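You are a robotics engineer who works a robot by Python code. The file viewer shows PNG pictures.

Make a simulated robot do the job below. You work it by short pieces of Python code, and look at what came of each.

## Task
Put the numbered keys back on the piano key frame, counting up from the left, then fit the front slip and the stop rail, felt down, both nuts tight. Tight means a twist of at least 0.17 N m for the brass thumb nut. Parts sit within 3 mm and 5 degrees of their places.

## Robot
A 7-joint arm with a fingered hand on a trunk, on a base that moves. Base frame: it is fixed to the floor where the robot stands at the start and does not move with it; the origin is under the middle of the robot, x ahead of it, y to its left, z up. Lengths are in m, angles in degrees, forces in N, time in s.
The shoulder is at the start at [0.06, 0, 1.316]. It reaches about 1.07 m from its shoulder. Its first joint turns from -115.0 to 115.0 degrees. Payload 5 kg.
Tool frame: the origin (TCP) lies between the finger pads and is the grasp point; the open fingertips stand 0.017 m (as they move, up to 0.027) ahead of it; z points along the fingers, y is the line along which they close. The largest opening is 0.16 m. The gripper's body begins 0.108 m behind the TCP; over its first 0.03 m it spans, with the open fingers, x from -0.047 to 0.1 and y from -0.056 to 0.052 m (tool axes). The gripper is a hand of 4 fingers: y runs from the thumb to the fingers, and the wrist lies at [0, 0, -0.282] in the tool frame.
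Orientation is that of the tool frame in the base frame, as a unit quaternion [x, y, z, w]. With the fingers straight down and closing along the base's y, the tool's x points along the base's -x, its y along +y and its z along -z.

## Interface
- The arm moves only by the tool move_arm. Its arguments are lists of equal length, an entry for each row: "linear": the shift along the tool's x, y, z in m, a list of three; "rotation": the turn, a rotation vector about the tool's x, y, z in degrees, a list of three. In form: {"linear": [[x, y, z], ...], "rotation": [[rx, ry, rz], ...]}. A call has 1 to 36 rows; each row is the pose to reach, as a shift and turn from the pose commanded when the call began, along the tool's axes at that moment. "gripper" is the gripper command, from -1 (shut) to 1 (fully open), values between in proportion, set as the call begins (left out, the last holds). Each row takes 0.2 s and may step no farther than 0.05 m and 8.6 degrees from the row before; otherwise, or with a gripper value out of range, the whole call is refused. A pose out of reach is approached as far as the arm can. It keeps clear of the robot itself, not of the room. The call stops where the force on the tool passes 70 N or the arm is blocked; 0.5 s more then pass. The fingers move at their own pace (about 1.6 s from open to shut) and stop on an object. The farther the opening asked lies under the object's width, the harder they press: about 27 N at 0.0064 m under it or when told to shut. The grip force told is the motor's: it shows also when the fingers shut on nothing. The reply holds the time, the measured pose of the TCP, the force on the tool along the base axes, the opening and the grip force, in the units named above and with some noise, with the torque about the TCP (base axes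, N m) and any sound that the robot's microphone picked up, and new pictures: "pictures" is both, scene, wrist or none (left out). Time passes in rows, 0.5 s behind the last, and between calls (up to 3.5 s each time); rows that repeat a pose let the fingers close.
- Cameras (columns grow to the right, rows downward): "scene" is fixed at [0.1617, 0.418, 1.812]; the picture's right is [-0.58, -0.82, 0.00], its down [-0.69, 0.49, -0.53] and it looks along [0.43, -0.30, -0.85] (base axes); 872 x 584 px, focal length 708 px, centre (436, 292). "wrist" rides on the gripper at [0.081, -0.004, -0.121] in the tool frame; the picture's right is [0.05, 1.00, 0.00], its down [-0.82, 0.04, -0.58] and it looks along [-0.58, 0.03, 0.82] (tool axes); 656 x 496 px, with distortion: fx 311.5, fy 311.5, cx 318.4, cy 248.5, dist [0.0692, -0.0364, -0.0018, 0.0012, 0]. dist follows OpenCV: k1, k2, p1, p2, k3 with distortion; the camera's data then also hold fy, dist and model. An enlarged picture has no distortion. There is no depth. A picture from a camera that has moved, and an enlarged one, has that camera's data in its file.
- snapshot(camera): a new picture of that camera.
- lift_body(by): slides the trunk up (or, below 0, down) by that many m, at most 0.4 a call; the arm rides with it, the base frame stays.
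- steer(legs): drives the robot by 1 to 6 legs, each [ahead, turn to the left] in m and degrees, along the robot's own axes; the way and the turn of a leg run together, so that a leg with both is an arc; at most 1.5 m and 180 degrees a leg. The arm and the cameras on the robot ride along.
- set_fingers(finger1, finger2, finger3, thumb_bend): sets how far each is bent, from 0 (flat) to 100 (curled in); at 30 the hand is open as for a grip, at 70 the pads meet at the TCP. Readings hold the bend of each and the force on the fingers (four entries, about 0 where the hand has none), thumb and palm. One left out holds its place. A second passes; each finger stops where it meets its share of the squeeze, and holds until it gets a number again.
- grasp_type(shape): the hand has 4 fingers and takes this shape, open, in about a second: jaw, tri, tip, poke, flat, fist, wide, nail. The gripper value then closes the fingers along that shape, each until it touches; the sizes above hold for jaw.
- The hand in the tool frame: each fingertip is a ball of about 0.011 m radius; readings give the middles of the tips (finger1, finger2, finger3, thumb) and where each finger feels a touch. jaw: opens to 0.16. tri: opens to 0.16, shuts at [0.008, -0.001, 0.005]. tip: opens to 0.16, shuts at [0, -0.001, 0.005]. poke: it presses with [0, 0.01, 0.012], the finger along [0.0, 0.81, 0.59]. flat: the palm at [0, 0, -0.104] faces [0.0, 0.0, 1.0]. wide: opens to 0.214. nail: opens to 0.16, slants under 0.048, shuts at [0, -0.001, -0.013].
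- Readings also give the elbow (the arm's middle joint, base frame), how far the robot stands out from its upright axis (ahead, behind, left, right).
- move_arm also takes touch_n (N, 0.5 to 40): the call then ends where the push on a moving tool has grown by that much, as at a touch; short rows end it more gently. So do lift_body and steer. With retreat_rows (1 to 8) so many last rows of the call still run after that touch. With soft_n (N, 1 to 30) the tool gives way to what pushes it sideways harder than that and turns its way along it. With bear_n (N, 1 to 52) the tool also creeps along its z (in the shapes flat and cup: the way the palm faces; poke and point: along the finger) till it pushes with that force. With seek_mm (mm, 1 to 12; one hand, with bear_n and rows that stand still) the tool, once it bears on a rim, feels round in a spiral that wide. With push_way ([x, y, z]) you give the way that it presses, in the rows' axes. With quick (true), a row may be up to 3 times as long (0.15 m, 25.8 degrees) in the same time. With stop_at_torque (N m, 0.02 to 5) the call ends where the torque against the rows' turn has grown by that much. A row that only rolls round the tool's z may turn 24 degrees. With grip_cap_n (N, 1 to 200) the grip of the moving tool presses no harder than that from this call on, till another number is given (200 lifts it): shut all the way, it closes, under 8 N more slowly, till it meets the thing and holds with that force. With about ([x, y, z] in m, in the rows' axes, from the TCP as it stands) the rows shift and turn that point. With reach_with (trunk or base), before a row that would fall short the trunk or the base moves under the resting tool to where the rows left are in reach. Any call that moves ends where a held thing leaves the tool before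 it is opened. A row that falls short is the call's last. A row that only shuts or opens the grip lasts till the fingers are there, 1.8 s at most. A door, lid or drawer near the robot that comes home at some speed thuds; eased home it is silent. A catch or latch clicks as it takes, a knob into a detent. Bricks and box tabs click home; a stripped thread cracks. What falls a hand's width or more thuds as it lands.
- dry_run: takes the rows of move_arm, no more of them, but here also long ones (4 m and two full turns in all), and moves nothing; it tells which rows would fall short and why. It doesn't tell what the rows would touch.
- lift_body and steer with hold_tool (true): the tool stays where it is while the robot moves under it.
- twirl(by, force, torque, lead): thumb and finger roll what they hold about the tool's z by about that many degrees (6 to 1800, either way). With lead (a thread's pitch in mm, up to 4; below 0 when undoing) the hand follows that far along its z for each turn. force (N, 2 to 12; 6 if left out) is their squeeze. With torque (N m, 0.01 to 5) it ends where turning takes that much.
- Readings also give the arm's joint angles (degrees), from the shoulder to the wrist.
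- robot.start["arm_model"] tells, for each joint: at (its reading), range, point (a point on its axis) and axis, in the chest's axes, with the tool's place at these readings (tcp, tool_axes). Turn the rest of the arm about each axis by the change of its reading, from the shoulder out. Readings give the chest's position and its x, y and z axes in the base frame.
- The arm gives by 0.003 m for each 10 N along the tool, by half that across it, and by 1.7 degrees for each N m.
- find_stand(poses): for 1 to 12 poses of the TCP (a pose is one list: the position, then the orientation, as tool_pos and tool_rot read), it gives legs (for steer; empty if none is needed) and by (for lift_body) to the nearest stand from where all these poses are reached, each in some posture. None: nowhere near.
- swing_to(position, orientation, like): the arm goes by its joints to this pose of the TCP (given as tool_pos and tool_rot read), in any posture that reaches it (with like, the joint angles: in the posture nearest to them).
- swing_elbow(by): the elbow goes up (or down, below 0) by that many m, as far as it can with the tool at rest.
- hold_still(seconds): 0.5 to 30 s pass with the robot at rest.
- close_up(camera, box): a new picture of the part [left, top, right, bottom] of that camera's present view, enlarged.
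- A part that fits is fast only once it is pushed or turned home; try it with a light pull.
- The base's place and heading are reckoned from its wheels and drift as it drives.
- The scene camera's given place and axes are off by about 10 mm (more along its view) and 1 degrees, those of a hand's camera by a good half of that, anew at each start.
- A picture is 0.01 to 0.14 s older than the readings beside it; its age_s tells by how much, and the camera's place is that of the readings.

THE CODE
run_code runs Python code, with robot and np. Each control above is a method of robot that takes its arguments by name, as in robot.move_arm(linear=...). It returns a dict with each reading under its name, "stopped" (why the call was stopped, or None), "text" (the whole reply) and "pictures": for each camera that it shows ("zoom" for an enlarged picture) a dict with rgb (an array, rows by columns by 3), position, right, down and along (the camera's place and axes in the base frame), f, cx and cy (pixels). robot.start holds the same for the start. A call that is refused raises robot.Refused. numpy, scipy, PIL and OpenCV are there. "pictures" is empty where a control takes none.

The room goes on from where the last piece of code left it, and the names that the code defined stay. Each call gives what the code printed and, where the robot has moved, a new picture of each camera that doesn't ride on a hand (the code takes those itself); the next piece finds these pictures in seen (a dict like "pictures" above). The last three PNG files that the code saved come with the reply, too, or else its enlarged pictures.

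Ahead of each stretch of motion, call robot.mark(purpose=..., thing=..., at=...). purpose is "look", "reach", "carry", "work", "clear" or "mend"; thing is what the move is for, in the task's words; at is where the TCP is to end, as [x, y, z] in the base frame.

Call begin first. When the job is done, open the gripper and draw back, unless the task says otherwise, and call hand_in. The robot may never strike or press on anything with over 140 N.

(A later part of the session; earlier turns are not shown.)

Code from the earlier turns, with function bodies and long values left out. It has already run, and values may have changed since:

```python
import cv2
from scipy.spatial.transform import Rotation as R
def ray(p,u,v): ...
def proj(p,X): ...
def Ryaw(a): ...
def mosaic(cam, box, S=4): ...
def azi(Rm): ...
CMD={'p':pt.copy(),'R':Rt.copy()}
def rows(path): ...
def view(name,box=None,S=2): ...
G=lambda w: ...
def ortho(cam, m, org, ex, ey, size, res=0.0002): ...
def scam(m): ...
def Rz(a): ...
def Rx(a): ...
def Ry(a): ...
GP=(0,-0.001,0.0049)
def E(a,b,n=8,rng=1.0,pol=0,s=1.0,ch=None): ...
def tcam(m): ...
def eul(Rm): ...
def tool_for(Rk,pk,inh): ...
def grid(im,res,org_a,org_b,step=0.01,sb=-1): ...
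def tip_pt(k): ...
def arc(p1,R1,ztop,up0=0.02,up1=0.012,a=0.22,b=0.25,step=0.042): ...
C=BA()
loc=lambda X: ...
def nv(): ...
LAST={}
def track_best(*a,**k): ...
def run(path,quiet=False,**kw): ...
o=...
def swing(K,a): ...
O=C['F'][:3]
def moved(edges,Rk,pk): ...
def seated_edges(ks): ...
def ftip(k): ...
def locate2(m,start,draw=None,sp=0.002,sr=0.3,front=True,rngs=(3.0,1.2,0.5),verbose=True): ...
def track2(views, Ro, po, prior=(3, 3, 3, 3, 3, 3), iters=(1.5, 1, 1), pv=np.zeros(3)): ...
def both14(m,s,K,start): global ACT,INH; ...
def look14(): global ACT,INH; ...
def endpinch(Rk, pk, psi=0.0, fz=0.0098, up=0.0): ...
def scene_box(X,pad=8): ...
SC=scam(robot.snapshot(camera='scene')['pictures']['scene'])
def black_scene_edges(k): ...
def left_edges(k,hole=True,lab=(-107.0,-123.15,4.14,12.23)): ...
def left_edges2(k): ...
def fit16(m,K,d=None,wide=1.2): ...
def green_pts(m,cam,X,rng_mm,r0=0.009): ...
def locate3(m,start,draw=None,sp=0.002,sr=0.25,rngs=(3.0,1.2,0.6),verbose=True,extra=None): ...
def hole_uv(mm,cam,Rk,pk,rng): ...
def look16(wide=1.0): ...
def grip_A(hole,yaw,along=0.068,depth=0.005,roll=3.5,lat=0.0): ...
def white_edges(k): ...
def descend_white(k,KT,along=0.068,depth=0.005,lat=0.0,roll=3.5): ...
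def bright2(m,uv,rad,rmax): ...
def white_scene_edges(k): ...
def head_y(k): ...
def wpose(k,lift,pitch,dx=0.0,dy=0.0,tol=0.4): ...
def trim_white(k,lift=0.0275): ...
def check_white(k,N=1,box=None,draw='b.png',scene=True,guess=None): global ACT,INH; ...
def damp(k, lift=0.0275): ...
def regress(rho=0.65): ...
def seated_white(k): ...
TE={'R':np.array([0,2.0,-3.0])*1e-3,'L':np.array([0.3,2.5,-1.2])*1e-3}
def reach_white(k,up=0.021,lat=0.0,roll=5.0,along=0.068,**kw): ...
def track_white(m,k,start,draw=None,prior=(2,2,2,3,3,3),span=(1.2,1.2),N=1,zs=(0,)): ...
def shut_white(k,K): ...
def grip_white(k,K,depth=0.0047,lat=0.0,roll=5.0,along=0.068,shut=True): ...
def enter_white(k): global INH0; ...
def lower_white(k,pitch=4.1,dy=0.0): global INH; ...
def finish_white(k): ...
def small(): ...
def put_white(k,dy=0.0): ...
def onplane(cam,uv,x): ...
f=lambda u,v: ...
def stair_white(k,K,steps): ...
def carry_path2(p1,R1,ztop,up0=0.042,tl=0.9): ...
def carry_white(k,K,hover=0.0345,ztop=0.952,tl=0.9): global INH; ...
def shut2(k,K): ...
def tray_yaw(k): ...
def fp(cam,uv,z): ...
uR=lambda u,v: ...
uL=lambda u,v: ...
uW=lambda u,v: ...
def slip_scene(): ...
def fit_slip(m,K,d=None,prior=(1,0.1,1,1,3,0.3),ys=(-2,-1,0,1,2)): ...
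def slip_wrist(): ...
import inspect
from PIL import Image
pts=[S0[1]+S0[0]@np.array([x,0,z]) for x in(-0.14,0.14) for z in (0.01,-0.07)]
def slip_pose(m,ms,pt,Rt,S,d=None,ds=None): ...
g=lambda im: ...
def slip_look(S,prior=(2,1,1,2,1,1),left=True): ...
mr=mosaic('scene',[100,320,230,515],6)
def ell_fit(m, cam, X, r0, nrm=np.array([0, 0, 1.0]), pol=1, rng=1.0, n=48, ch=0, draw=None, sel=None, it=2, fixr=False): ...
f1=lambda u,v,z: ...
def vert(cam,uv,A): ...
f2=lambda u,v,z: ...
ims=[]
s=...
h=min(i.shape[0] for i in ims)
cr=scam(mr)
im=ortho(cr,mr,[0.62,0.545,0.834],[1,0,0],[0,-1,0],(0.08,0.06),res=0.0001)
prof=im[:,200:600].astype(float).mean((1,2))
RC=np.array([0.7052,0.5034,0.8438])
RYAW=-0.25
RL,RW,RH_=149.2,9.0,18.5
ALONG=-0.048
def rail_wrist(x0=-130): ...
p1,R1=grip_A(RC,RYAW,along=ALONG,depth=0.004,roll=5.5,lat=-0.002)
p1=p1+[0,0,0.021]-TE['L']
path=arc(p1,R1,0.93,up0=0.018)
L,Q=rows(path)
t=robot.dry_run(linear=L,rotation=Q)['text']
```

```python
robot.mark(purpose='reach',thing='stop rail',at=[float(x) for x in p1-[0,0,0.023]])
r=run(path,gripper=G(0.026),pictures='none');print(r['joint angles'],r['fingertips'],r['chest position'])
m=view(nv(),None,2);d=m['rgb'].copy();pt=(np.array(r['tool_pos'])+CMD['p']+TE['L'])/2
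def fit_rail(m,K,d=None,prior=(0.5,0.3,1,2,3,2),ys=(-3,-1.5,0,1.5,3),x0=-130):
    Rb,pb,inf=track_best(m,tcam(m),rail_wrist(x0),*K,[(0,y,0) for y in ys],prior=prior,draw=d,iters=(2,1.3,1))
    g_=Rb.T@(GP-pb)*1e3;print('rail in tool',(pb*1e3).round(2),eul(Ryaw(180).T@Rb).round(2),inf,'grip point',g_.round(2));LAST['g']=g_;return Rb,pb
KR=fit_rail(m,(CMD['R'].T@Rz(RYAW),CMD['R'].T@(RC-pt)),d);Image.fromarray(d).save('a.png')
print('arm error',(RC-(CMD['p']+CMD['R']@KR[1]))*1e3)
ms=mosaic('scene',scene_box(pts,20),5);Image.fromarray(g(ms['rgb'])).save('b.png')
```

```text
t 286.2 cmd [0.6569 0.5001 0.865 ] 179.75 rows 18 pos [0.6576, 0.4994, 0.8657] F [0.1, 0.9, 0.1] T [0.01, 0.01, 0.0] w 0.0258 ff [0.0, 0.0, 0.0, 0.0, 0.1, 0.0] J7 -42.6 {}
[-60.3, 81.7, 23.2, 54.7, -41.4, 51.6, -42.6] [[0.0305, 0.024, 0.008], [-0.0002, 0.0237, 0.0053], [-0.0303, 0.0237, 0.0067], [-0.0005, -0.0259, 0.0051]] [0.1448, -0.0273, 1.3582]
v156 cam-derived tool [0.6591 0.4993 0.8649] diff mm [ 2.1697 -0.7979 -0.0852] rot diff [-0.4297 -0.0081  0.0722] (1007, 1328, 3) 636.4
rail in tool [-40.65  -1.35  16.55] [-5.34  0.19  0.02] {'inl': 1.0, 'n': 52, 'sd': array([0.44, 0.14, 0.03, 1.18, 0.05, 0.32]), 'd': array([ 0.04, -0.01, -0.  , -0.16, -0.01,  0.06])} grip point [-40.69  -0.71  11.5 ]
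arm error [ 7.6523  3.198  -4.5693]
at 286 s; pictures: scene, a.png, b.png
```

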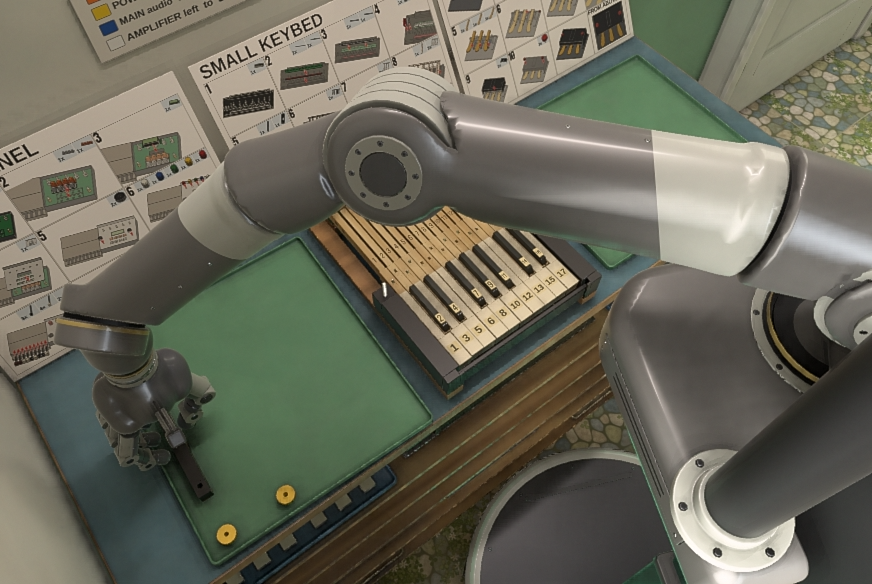

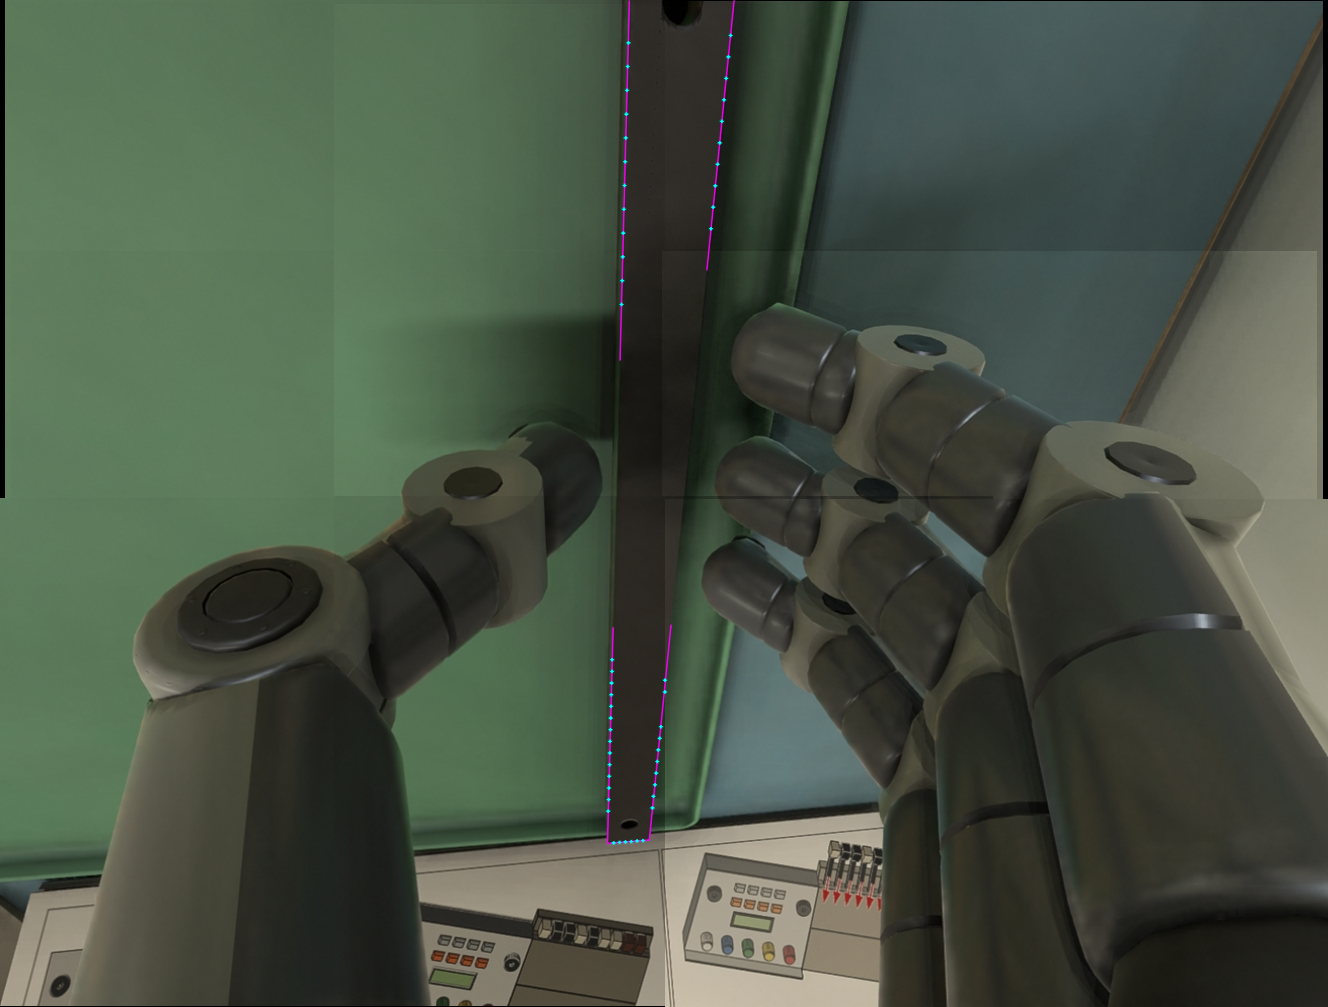

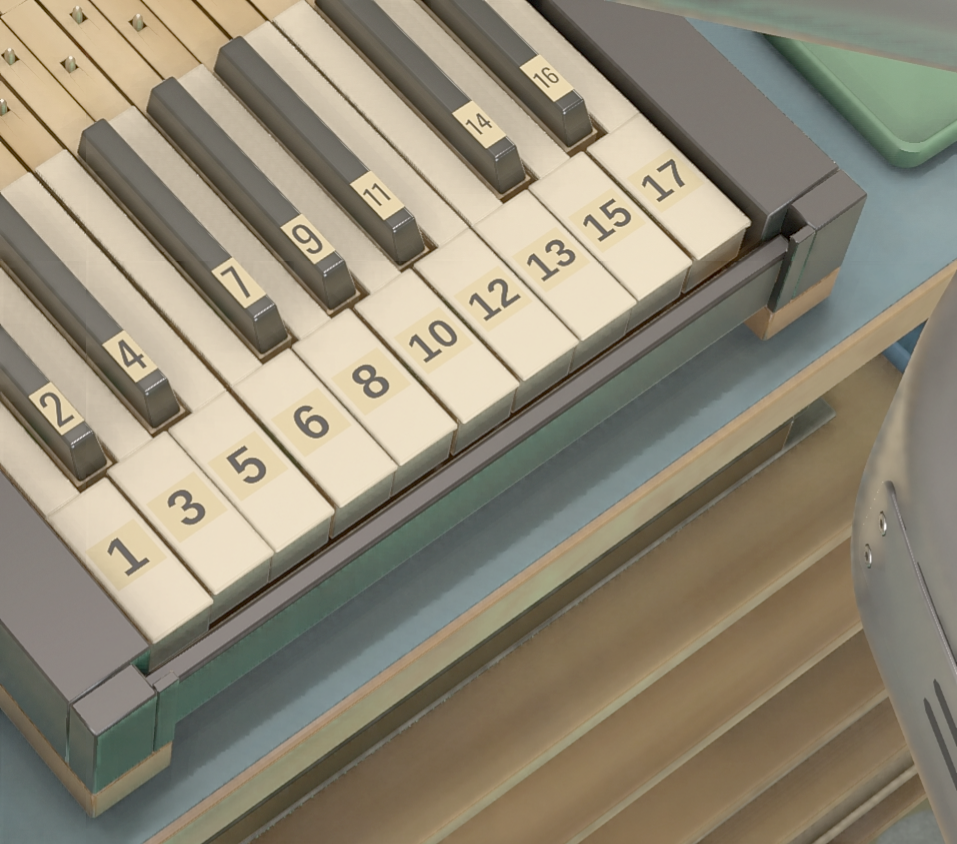

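```python
RWv=[8.8,149.2]
def rail_wrist(x0=-130):
    W,L=RWv
    return [E((x0,W,-0.2),(-85,W,-0.2),10,0.8,0,1),E((x0,-W,-0.2),(-65,-W,-0.2),12,0.6,0,1.5),E((20,W,-0.2),(L,W,-0.2),14,0.8,0,1),E((20,-W,-0.2),(L,-W,-0.2),14,0.6,0,1.5),E((L,W,-0.3),(L,-W,-0.3),6,1.5,0,1)]
def rail_holes(K,draw=True):
    out=[];ims=[]
    for x in (-0.135,0.135):
        X=K[1]+K[0]@[x,0,0];tc0=tcam(m['raw']) if False else None
        u=proj(dict(tcam(m)),X);u=(u-[m['cx'],m['cy']])/m['f'];r2=u@u;u=u*(1+0.0692*r2-0.0364*r2*r2)*311.5+[318.4,248.5]
        b=[u[0]-25,max(0,u[1]-20),u[0]+25,max(0,u[1]-20)+38];q=mosaic('wrist',b,12);dd=g(q['rgb'])
        o=ell_fit(q,tcam(q),X,0.00355,nrm=K[0][:,2],rng=1.5,draw=dd,it=3,fixr=True);out.append(o);ims.append(cv2.resize(dd,(600,450)))
    Image.fromarray(np.hstack(ims)).save('b.png');return out
K0=(KR[0],CMD['R'].T@(RC-CMD['p']-np.array([0.001,0,0.0003])));K0=(KR[0],tcam(m)['position']+(KR[1]-tcam(m)['position'])*1.04)
o=rail_holes(K0);print(o,np.linalg.norm(o[0][0]-o[1][0]))
cp_=tcam(m)['position'];s=0.27/np.linalg.norm(o[0][0]-o[1][0]);mid=cp_+s*((o[0][0]+o[1][0])/2-cp_);print(s,mid*1e3,'arm error',(RC-(CMD['p']+CMD['R']@mid))*1e3)
```

```text
Traceback (most recent call last):
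  File "code183", line 14, in <module>
    o=rail_holes(K0);print(o,np.linalg.norm(o[0][0]-o[1][0]))
  File "code183", line 11, in rail_holes
    o=ell_fit(q,tcam(q),X,0.00355,nrm=K[0][:,2],rng=1.5,draw=dd,it=3,fixr=True);out.append(o);ims.append(cv2.resize(dd,(600,450)))
  File "code178", line 23, in ell_fit
    s=least_squares(lambda x:(np.hypot(*(P-x[:2]).T)-(r0 if fixr else x[2]))*1e3,[0,0,r0],loss='cauchy',f_scale=0.15,x_scale=1e-3)
  File "code178", line 23, in <lambda>
    s=least_squares(lambda x:(np.hypot(*(P-x[:2]).T)-(r0 if fixr else x[2]))*1e3,[0,0,r0],loss='cauchy',f_scale=0.15,x_scale=1e-3)
                                         ~^~~~~~
ValueError: operands could not be broadcast together with shapes (0,) (2,)
at 286 s; pictures: 1754_zoom.png
```

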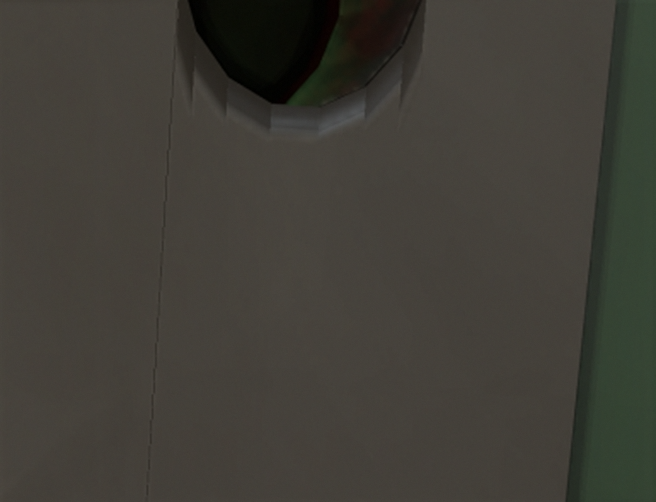

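```python
def onpl(cam,u,v,X,n):
    o,dv=ray(cam,u,v);return o+dv*((X-o)@n)/(dv@n)
tc=tcam(m);n_=K0[0][:,2]
hn=onpl(tc,682,8,K0[1],n_);hf=onpl(tc,629,824,K0[1],n_);print(hn,hf,np.linalg.norm(hn-hf),K0[1]+K0[0]@[-0.135,0,0])
mq=mosaic('wrist',[270,0,410,100],5);dq=g(mq['rgb'])
on=ell_fit(mq,tcam(mq),hn,0.00355,nrm=n_,rng=1.0,draw=dq,it=3,fixr=True)
mf=mosaic('wrist',[280,390,350,440],9);df=g(mf['rgb'])
of=ell_fit(mf,tcam(mf),hf,0.00355,nrm=n_,rng=1.5,draw=df,it=3);print(on,of)
Image.fromarray(dq).save('a.png');Image.fromarray(df).save('b.png')
cp_=tc['position'];s=0.27/np.linalg.norm(on[0]-of[0]);mid=cp_+s*((on[0]+of[0])/2-cp_);print(s,mid*1e3,'arm error',(RC-(CMD['p']+CMD['R']@mid))*1e3)
```

```text
[ 0.0872 -0.001   0.0215] [-0.1856 -0.0011  0.0224] 0.2728608143156984 [ 0.0895 -0.0011  0.0215]
(array([ 0.0883, -0.0009,  0.0215]), 0.00355, 0.05487855922749239, 20) (array([-0.1858, -0.001 ,  0.0224]), np.float64(0.0036006132153660643), 0.022984595176404887, 48)
0.9848160493642085 [-46.796   -1.0688  19.8379] arm error [ 1.5067  2.6315 -1.3243]
at 286 s; pictures: a.png, b.png
```

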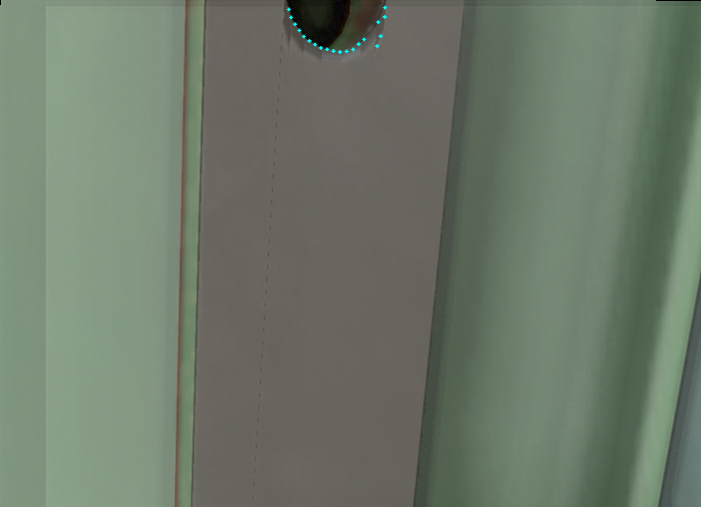

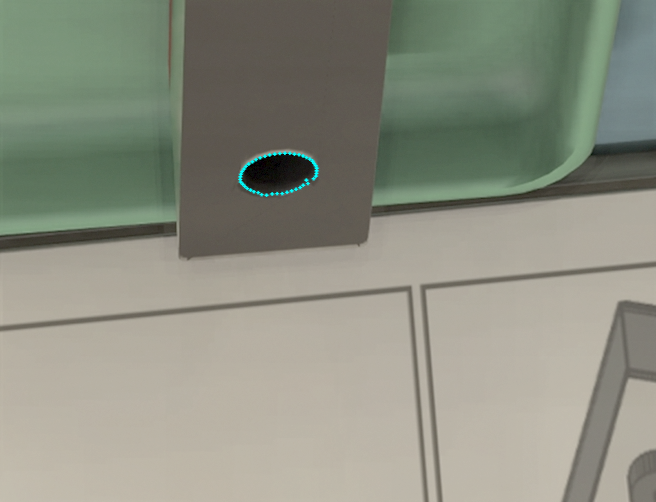

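```python
RWv=[9.0,149.2]
KR=fit_rail(m,(KR[0],mid),None,ys=(0,));print('arm error',(RC-(CMD['p']+CMD['R']@KR[1]))*1e3)
e=np.array([0.0014,0.0022,-0.0004])
pk=RC-e;pk[1]=(CMD['p']+CMD['R']@KR[1])[1]+0.0002
steps=[(-2.0,-8.0),(-2.2,0.0),(-4.8,3.2),(-7.0,6.0)]
path=[grip_A(pk,RYAW,ALONG,dp*1e-3,5.5,l*1e-3) for l,dp in steps]
print([(p-CMD['p'])*1e3 for p,_ in path])
r=run(path,touch_n=4,pictures='none');print(r.get('touch'))
m=view(nv(),None,2);d=m['rgb'].copy()
KR=fit_rail(m,(CMD['R'].T@Rz(RYAW),CMD['R'].T@(pk+[0,-0.002,0]-CMD['p'])),d,prior=(2,0.3,1,2,3,2));Image.fromarray(g(d)).save('a.png')
```

```text
rail in tool [-46.75  -1.18  19.64] [-5.31  0.17  0.02] {'inl': 0.9622641509433962, 'n': 53, 'sd': array([0.44, 0.15, 0.03, 1.18, 0.05, 0.33]), 'd': array([ 0.01, -0.01, -0.  , -0.03,  0.  , -0.  ])} grip point [-46.79  -1.15  14.56]
arm error [ 1.5578  2.7626 -1.5061]
[array([-1.1   , -0.5626, -7.8   ]), array([ -1.1009,  -0.7626, -15.8   ]), array([ -1.1122,  -3.3626, -19.    ]), array([ -1.1218,  -5.5626, -21.8   ])]
t 287.6 cmd [0.6558 0.4946 0.8432] 179.75 rows 4 pos [0.656, 0.4954, 0.8445] F [-0.5, 0.5, 2.4] T [-0.09, 0.0, -0.02] w 0.0259 ff [0.0, 0.0, 0.1, 0.0, 3.0, 0.1] J7 -42.0 {}
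[None, None, None, [-0.0001, -0.0274, 0.018]]
v157 cam-derived tool [0.656  0.4968 0.8448] diff mm [0.1807 2.2536 1.6765] rot diff [-0.2162 -0.085  -0.0401] (1007, 1328, 3) 636.4
rail in tool [-49.37   4.    -0.1 ] [-5.3   0.34  0.14] {'inl': 1.0, 'n': 56, 'sd': array([0.72, 0.12, 0.03, 1.25, 0.07, 0.35]), 'd': array([ 0.07,  0.06,  0.01,  0.59,  0.02, -0.1 ])} grip point [-49.35  -4.37  -5.72]
at 288 s; pictures: scene, a.png
```

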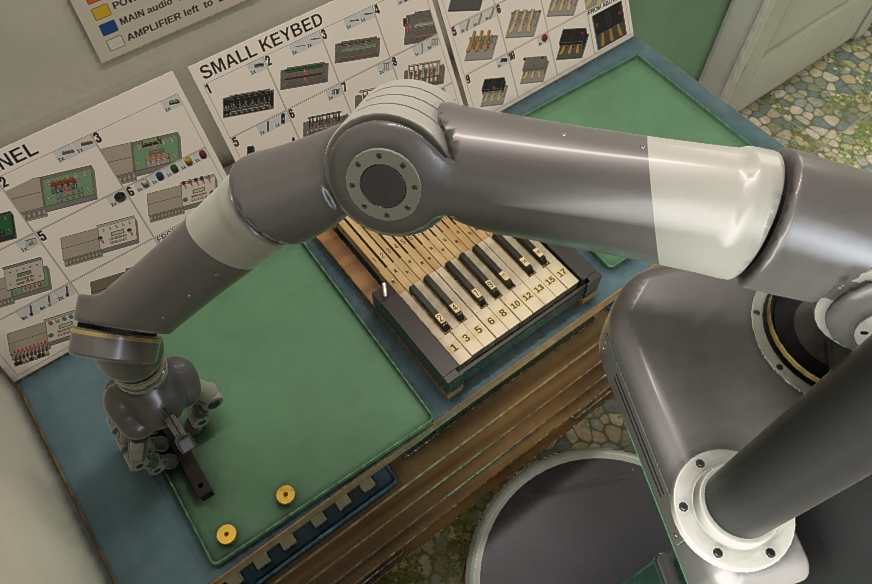

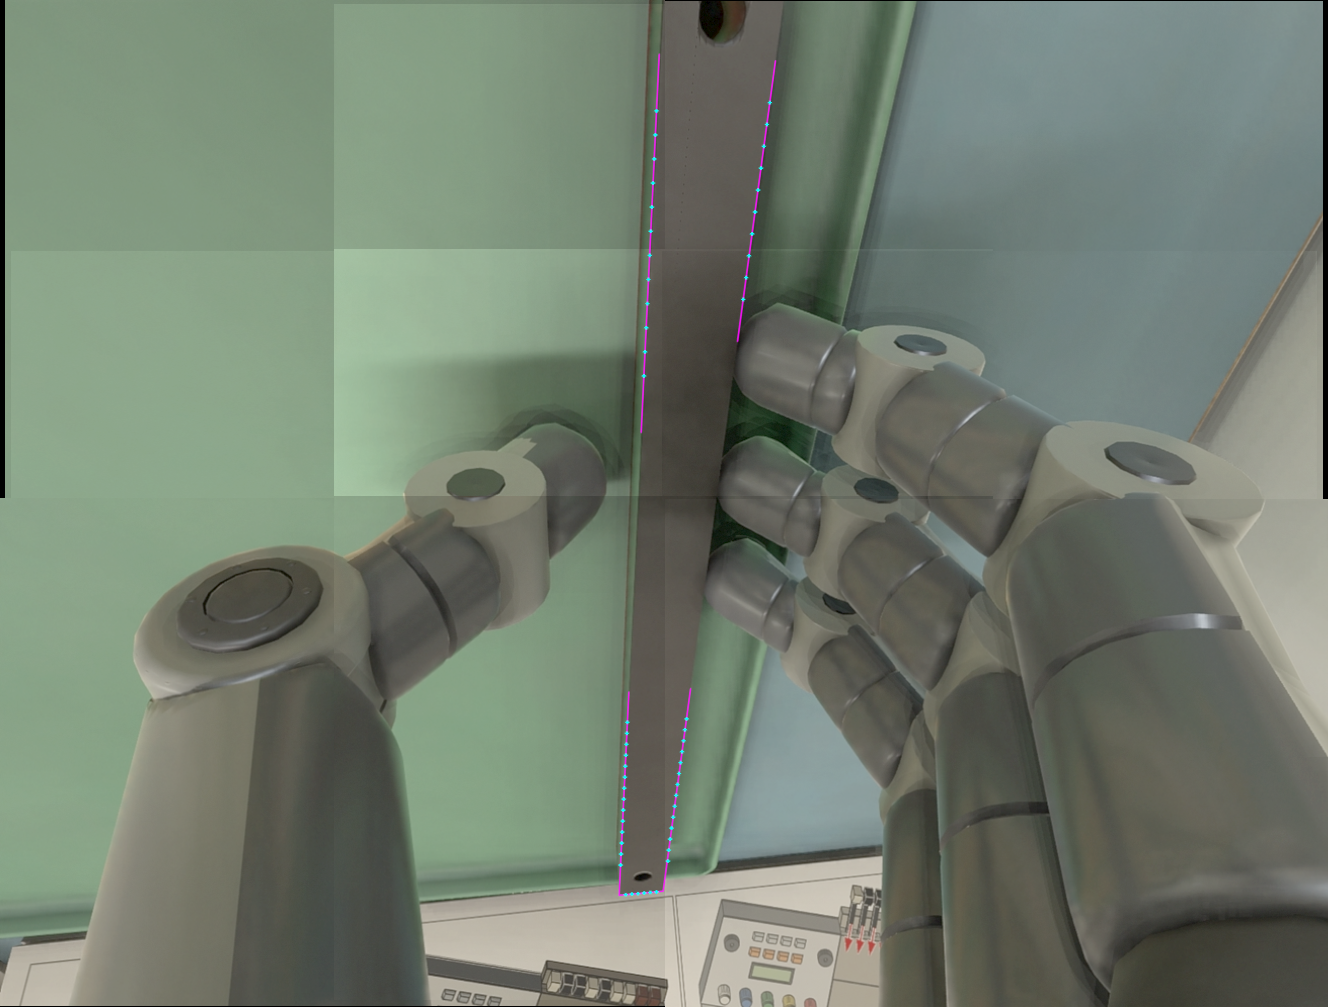

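```python
r=run([(CMD['p']+[0,0,0.0003],CMD['R'])]*2,gripper=-1,pictures='none');print(r.get('touch'),r['fingertips'])
m=view(nv(),None,2);d=m['rgb'].copy()
KR=fit_rail(m,(KR[0],KR[1]+[0,-0.0044,0]),d,prior=(3,0.5,1,2,3,2));Image.fromarray(g(d)).save('a.png')
```

```text
t 289.1 cmd [0.6558 0.4946 0.8435] 179.75 rows 2 pos [0.6555, 0.4959, 0.8438] F [0.9, -0.1, 0.5] T [0.0, 0.0, 0.0] w 0.0152 ff [7.9, 7.6, 7.6, 0.1, 24.0, 0.0] J7 -42.0 {}
[[0.0292, 0.0082, 0.0049], [0.0002, 0.0091, 0.0059], [-0.0312, 0.0105, 0.0051], [-0.0002, -0.0106, 0.0056]] [[0.03, 0.0163, 0.0055], [-0.0008, 0.0168, 0.006], [-0.0308, 0.0176, 0.0058], [-0.0003, -0.0183, 0.0036]]
v158 cam-derived tool [0.6567 0.4951 0.8445] diff mm [0.8875 0.5587 1.0262] rot diff [-0.2757 -0.1301 -0.0896] (1007, 1328, 3) 636.4
rail in tool [-45.86  -2.95  -5.78] [-6.3   1.43  0.22] {'inl': 0.5789473684210527, 'n': 38, 'sd': array([1.33, 0.21, 0.04, 1.88, 0.1 , 0.51]), 'd': array([ 1.59, -0.15, -0.02, -0.83, -0.01, -0.21])} grip point [-45.57   3.41 -11.52]
at 289 s; pictures: scene, a.png
```

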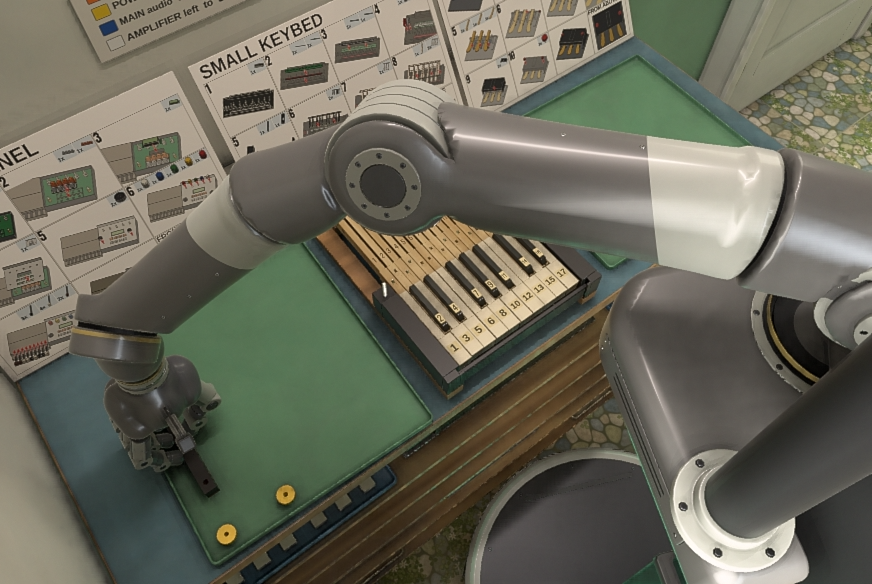

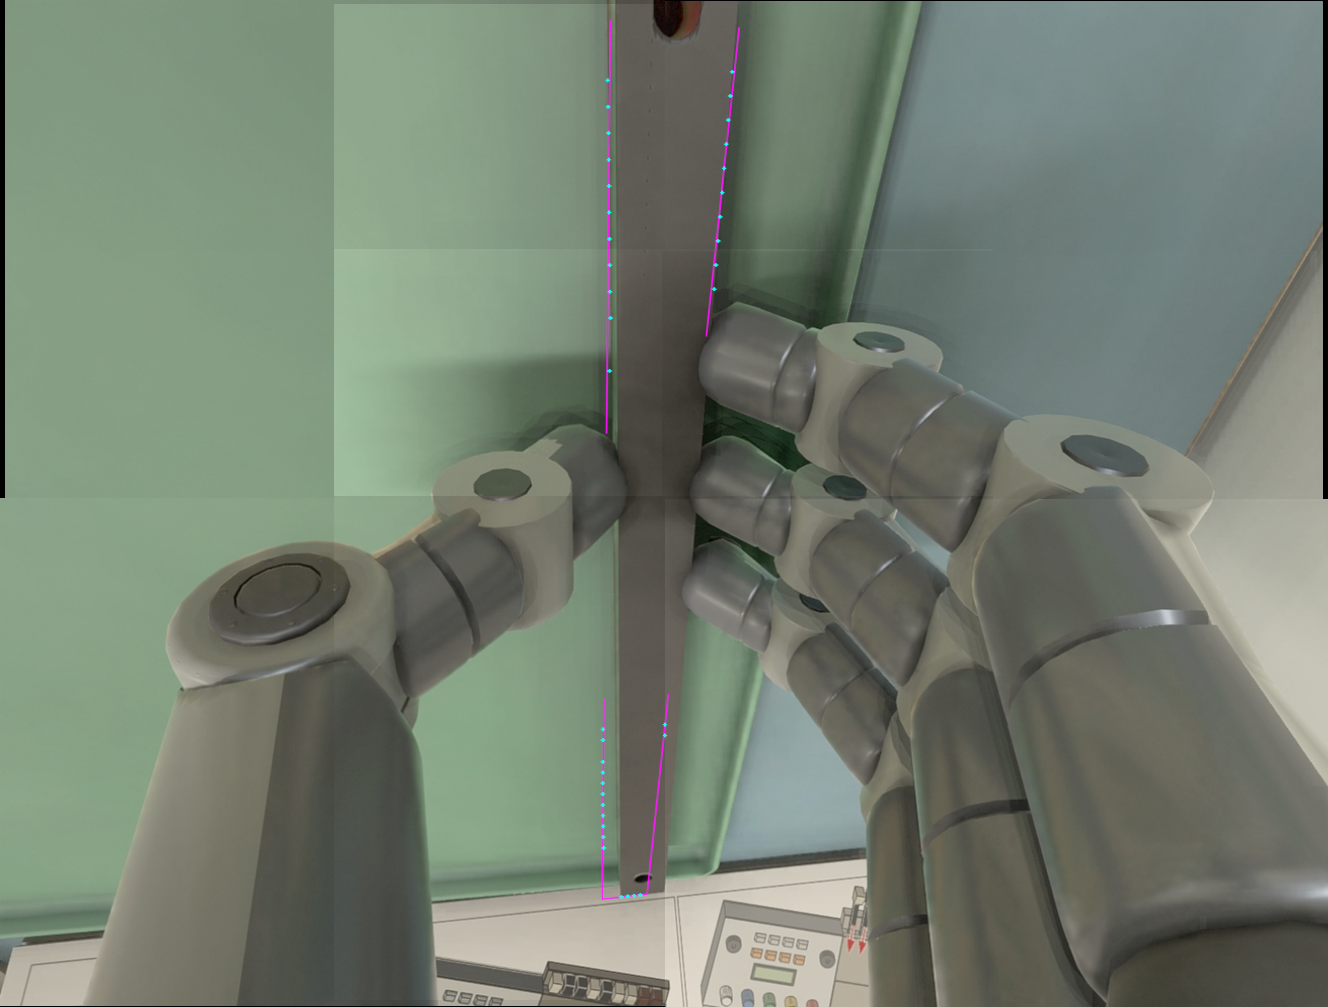

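```python
def fit_rail2(m,K,d=None,yaws=(-0.6,0,0.6),ys=(-1,0,1),prior=(1,0.5,1,2,2,1.5)):
    best=None;tc=tcam(m)
    for ya in yaws:
        for y in ys:
            Rn=K[0]@Rz(ya);pn=K[1]+K[0]@[ALONG,y*1e-3,0]-Rn@[ALONG,0,0]
            Rb,pb,inf=track2([(m,tc,rail_wrist(),0.12,None)],Rn,pn,prior=prior,iters=(1.5,1));sc=inf['inl']*inf['n']
            if best is None or sc>best[0]: best=(sc,Rb,pb)
    Rb,pb,inf=track2([(m,tc,rail_wrist(),0.12,d)],*best[1:],prior=prior,iters=(1,1))
    return Rb,pb,inf
def rail_holes(K,pic='b.png'):
    n_=K[0][:,2];mq=mosaic('wrist',[270,0,410,100],5);dq=g(mq['rgb']);mf=mosaic('wrist',[280,415,350,465],9);df=g(mf['rgb'])
    hn=K[1]+K[0]@[-0.135,0,0];hf=K[1]+K[0]@[0.135,0,0]
    on=ell_fit(mq,tcam(mq),hn,0.00355,nrm=n_,rng=1.2,draw=dq,it=3,fixr=True,sel=lambda dv:dv[1]<0.45)
    of=ell_fit(mf,tcam(mf),hf,0.00355,nrm=n_,rng=2.0,draw=df,it=4,fixr=True)
    Image.fromarray(np.hstack([dq[:500],df[:500]])).save(pic)
    cp_=tcam(mq)['position'];s=0.27/np.linalg.norm(on[0]-of[0]);a,b=cp_+s*(on[0]-cp_),cp_+s*(of[0]-cp_)
    ex=(b-a)/0.27;ey=np.cross(n_,ex);ey/=np.linalg.norm(ey);Rb=np.c_[ex,ey,np.cross(ex,ey)];pb=(a+b)/2
    print('holes',on[2:],of[2:],'scale %.4f'%s,'near',(a*1e3).round(2),'far',(b*1e3).round(2),eul(Ryaw(180).T@Rb).round(2),'grip point',(Rb.T@(GP-pb)*1e3).round(2))
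    return Rb,pb
Kg=(Ryaw(180)@R.from_euler('xyz',[-5.5,0.3,1.4],degrees=True).as_matrix(),np.array([-0.0494,0.0002,-0.0001]))
d=m['rgb'].copy();Rb,pb,inf=fit_rail2(m,Kg,d);print(pb*1e3,eul(Ryaw(180).T@Rb),inf,Rb.T@(GP-pb)*1e3);Image.fromarray(g(d)).save('a.png')
KR=rail_holes((Rb,pb))
```

```text
[-49.8639   0.752   -0.7038] [-5.6204  0.4415  1.6127] {'inl': 1.0, 'n': 54, 'per': [(54, 54)], 'sd': array([0.62, 0.15, 0.03, 1.23, 0.05, 0.32]), 'd': array([-0.06,  0.03,  0.  ,  0.15, -0.  ,  0.01])} [-49.8488   0.2401  -5.9934]
holes (0.03298695552555065, 16) (0.028667804417173513, 48) scale 0.9984 near [86.07 -2.99 -1.92] far [-183.81    4.6     0.15] [-5.62  0.44  1.61] grip point [-48.85   0.17  -6.17]
at 289 s; pictures: a.png, b.png
```

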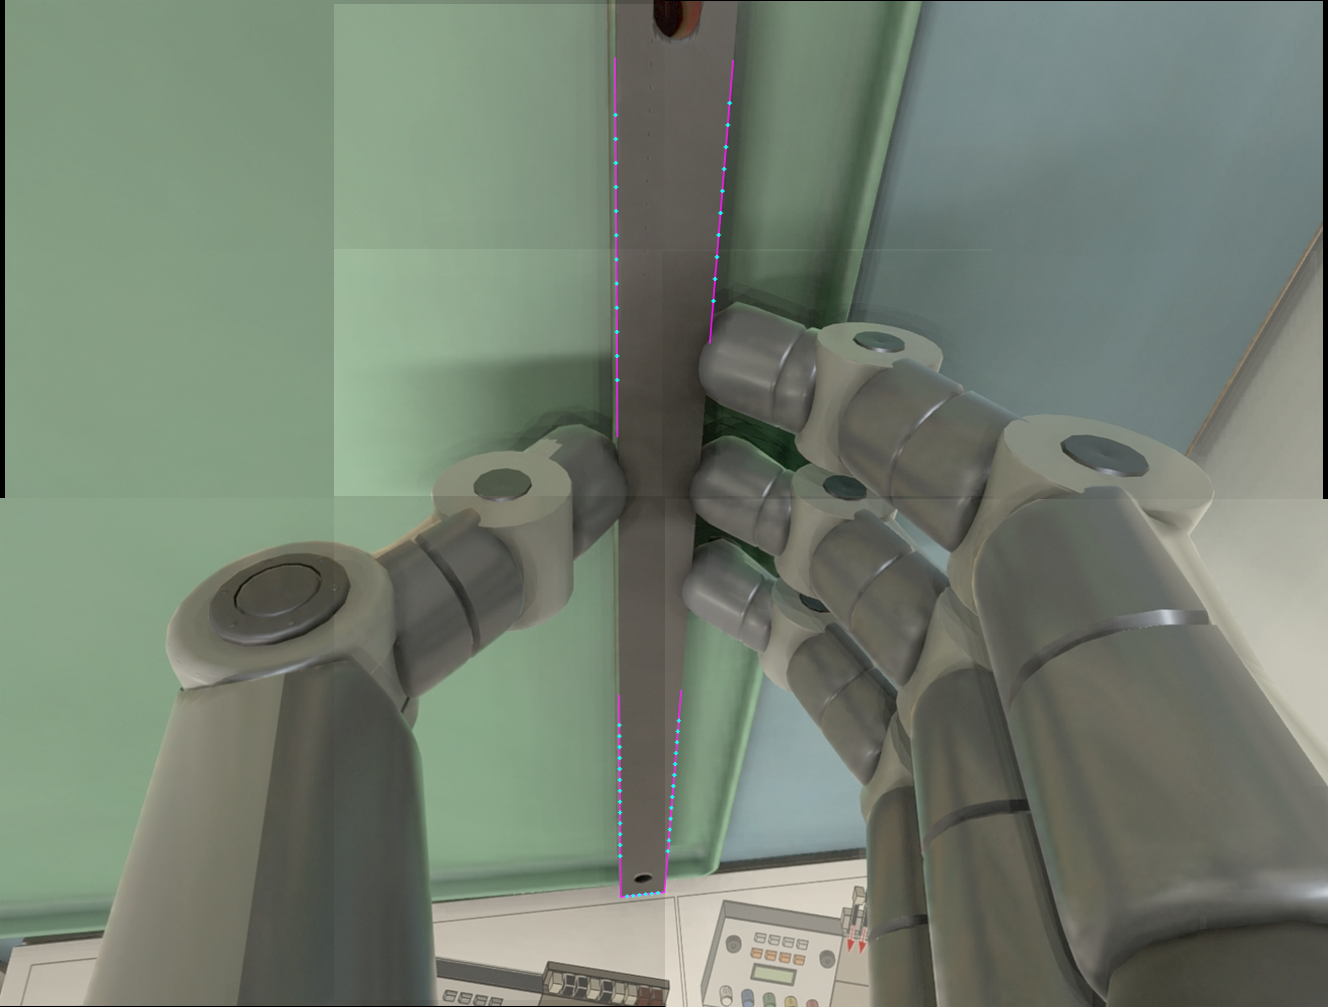

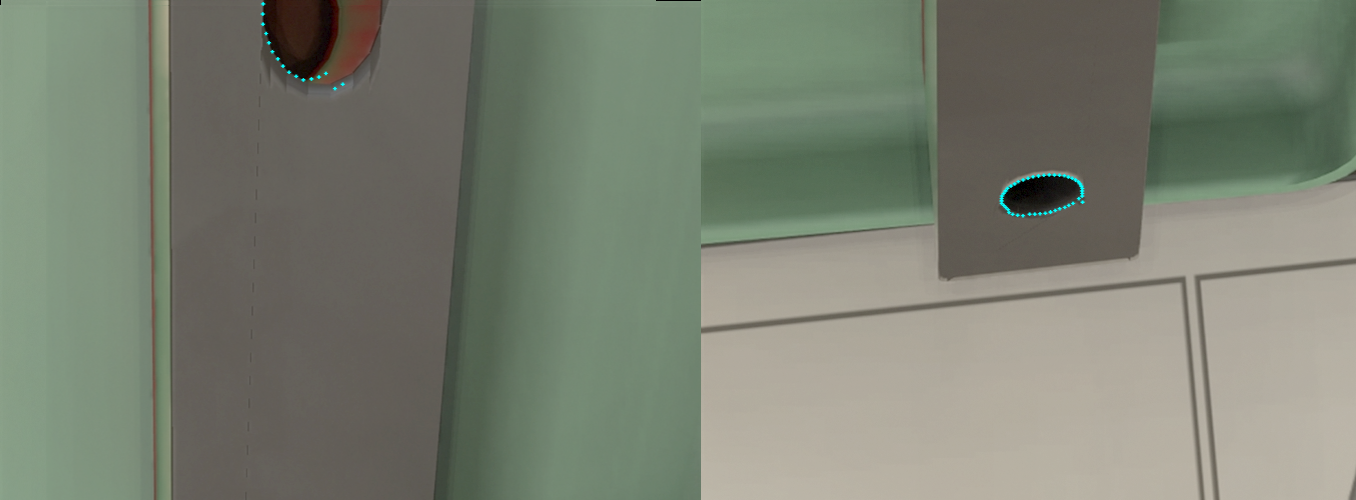

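```python
Rr_t=Rz(1.66-90);SL_,SR_=C['X'][('stud','L')],C['X'][('stud','R')];smid=(SL_+SR_)/2
print(np.degrees(np.arctan2(*(SR_-SL_)[[1,0]])))
pT,RT=tool_for(Rr_t,np.r_[smid[:2],O[2]+0.0405],KR)
robot.mark(purpose='carry',thing='stop rail',at=[float(v) for v in pT])
p0=CMD['p'].copy();R0=CMD['R'].copy()
r=run([(p0+[0,0,dz],R0) for dz in (0.003,0.009,0.018,0.030)],pictures='none')
m=view(nv(),None,2);d=m['rgb'].copy()
Rb,pb,inf=fit_rail2(m,KR,d);print(pb*1e3,eul(Ryaw(180).T@Rb),inf,Rb.T@(GP-pb)*1e3);Image.fromarray(g(d)).save('a.png')
KR1=rail_holes((Rb,pb))
```

```text
-88.34811346117559
t 290.3 cmd [0.6558 0.4946 0.8735] 179.75 rows 4 pos [0.6569, 0.4962, 0.8737] F [-0.3, 0.5, -0.3] T [0.01, -0.17, -0.03] w 0.0136 ff [8.8, 8.1, 7.6, 0.0, 21.4, 0.0] J7 -41.4 {}
v159 cam-derived tool [0.658  0.4959 0.8746] diff mm [2.2166 1.2966 1.0865] rot diff [-0.2503 -0.2381 -0.1005] (1007, 1328, 3) 636.4
[-46.0176   0.3384  -0.0375] [ 8.2225 -0.9986  0.996 ] {'inl': 0.8571428571428571, 'n': 42, 'per': [(36, 42)], 'sd': array([1.04, 0.23, 0.03, 1.58, 0.09, 0.45]), 'd': array([12.97, -0.3 , -0.01, -0.42, -0.16, -0.25])} [-46.113   -1.1241  -4.015 ]
Traceback (most recent call last):
  File "code188", line 9, in <module>
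    KR1=rail_holes((Rb,pb))
  File "code187", line 13, in rail_holes
    on=ell_fit(mq,tcam(mq),hn,0.00355,nrm=n_,rng=1.2,draw=dq,it=3,fixr=True,sel=lambda dv:dv[1]<0.45)
  File "code178", line 23, in ell_fit
    s=least_squares(lambda x:(np.hypot(*(P-x[:2]).T)-(r0 if fixr else x[2]))*1e3,[0,0,r0],loss='cauchy',f_scale=0.15,x_scale=1e-3)
  File "code178", line 23, in <lambda>
    s=least_squares(lambda x:(np.hypot(*(P-x[:2]).T)-(r0 if fixr else x[2]))*1e3,[0,0,r0],loss='cauchy',f_scale=0.15,x_scale=1e-3)
                                         ~^~~~~~
ValueError: operands could not be broadcast together with shapes (0,) (2,)
at 290 s; pictures: scene, a.png
```

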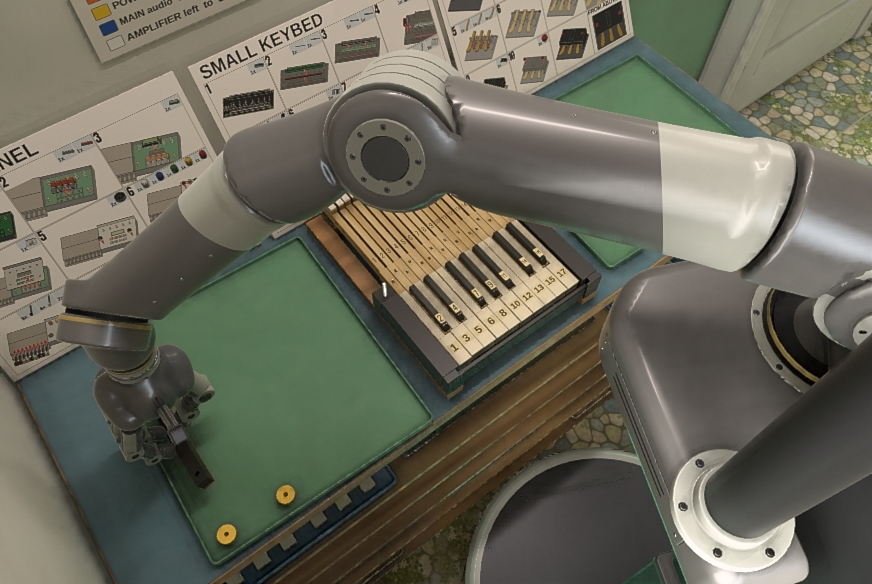

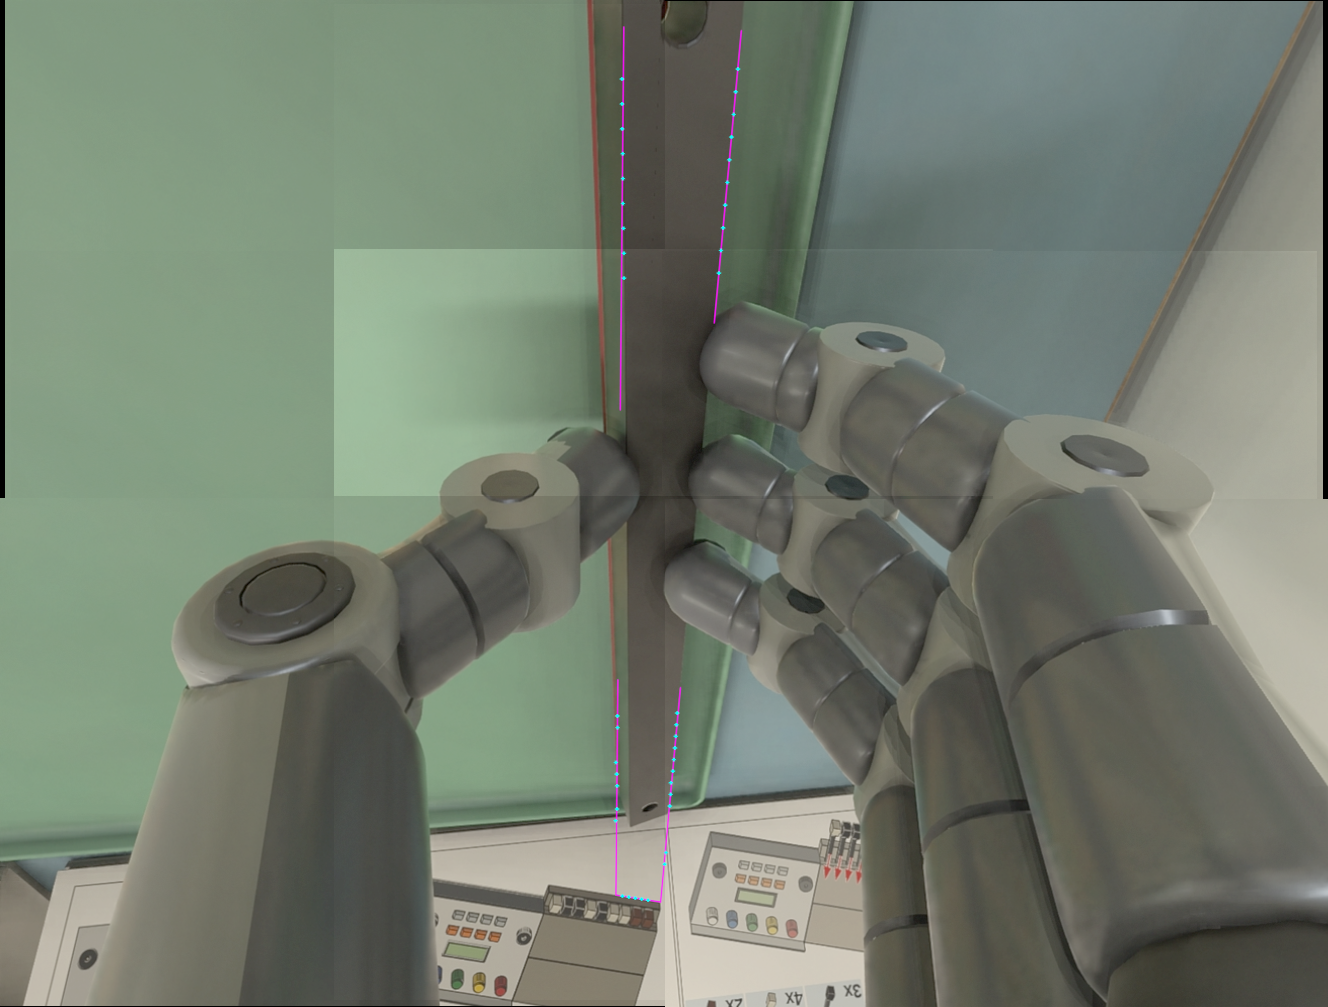

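```python
print(r['fingertips'],r.get('touch'),r['bend'],r['gripper_force'])
best=None;tc=tcam(m)
for ro in (-15,-20,-25):
  for pi in (7,8.5,10):
    for ya in (1,2,3):
        Rn=Ryaw(180)@Rz(ya)@Ry(pi)@Rx(ro);pn=np.array([0,0.0003,0.0015])-Rn@[-0.049,0,0]
        try: Rb,pb,inf=track2([(m,tc,rail_wrist(),0.12,None)],Rn,pn,prior=(5,2,2,2,2,2),iters=(2,1.5,1))
        except Exception as e: continue
        sc=inf['inl']*inf['n']
        if best is None or sc>best[0]: best=(sc,Rb,pb)
d=g(m['rgb']);Rb,pb,inf=track2([(m,tc,rail_wrist(),0.12,d)],*best[1:],prior=(5,2,2,2,2,2),iters=(1,1));print(pb*1e3,eul(Ryaw(180).T@Rb),inf)
for t in r['fingertips']: print((Rb.T@(np.array(t)-pb)*1e3).round(1))
Rw,pw=CMD['R']@Rb,CMD['p']+[0.0015,0.0015,0.0006]+CMD['R']@pb;print(eul(Rw),[(pw+Rw@[x,y,-0.0185]).round(4) for x in(-0.149,0.149) for y in(-0.009,0.009)])
Image.fromarray(d).save('a.png')
q=mosaic('scene',[110,400,230,500],8);Image.fromarray(g(q['rgb'])).save('b.png')
```

```text
[[0.0301, 0.0171, 0.0074], [-0.0008, 0.0168, 0.006], [-0.0299, 0.0142, 0.0041], [-0.0001, -0.0171, 0.0024]] [[0.0298, 0.009, 0.0057], [0.0004, 0.0101, 0.0096], [-0.0318, 0.0109, 0.0143], [0.0011, -0.0086, 0.0062]] [67.0, 67.0, 69.0, 67.0] 25.6
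[-46.9283   2.4415   9.2543] [-18.1535   7.5139   2.061 ] {'inl': 1.0, 'n': 56, 'per': [(56, 56)], 'sd': array([0.75, 0.16, 0.07, 1.62, 0.19, 0.51]), 'd': array([-0.14, -0.03, -0.01, -0.47, -0.03,  0.08])}
[-76.   19.1  -2.3]
[-45.6  16.1   2.4]
[-17.1  10.8   6.6]
[-48.  -17.1  -5. ]
[-12.6122   7.2817   2.525 ] [array([0.5551, 0.4798, 0.868 ]), array([0.5538, 0.4973, 0.8641]), array([0.8504, 0.4928, 0.8303]), array([0.8491, 0.5103, 0.8264])]
at 290 s; pictures: a.png, b.png
```

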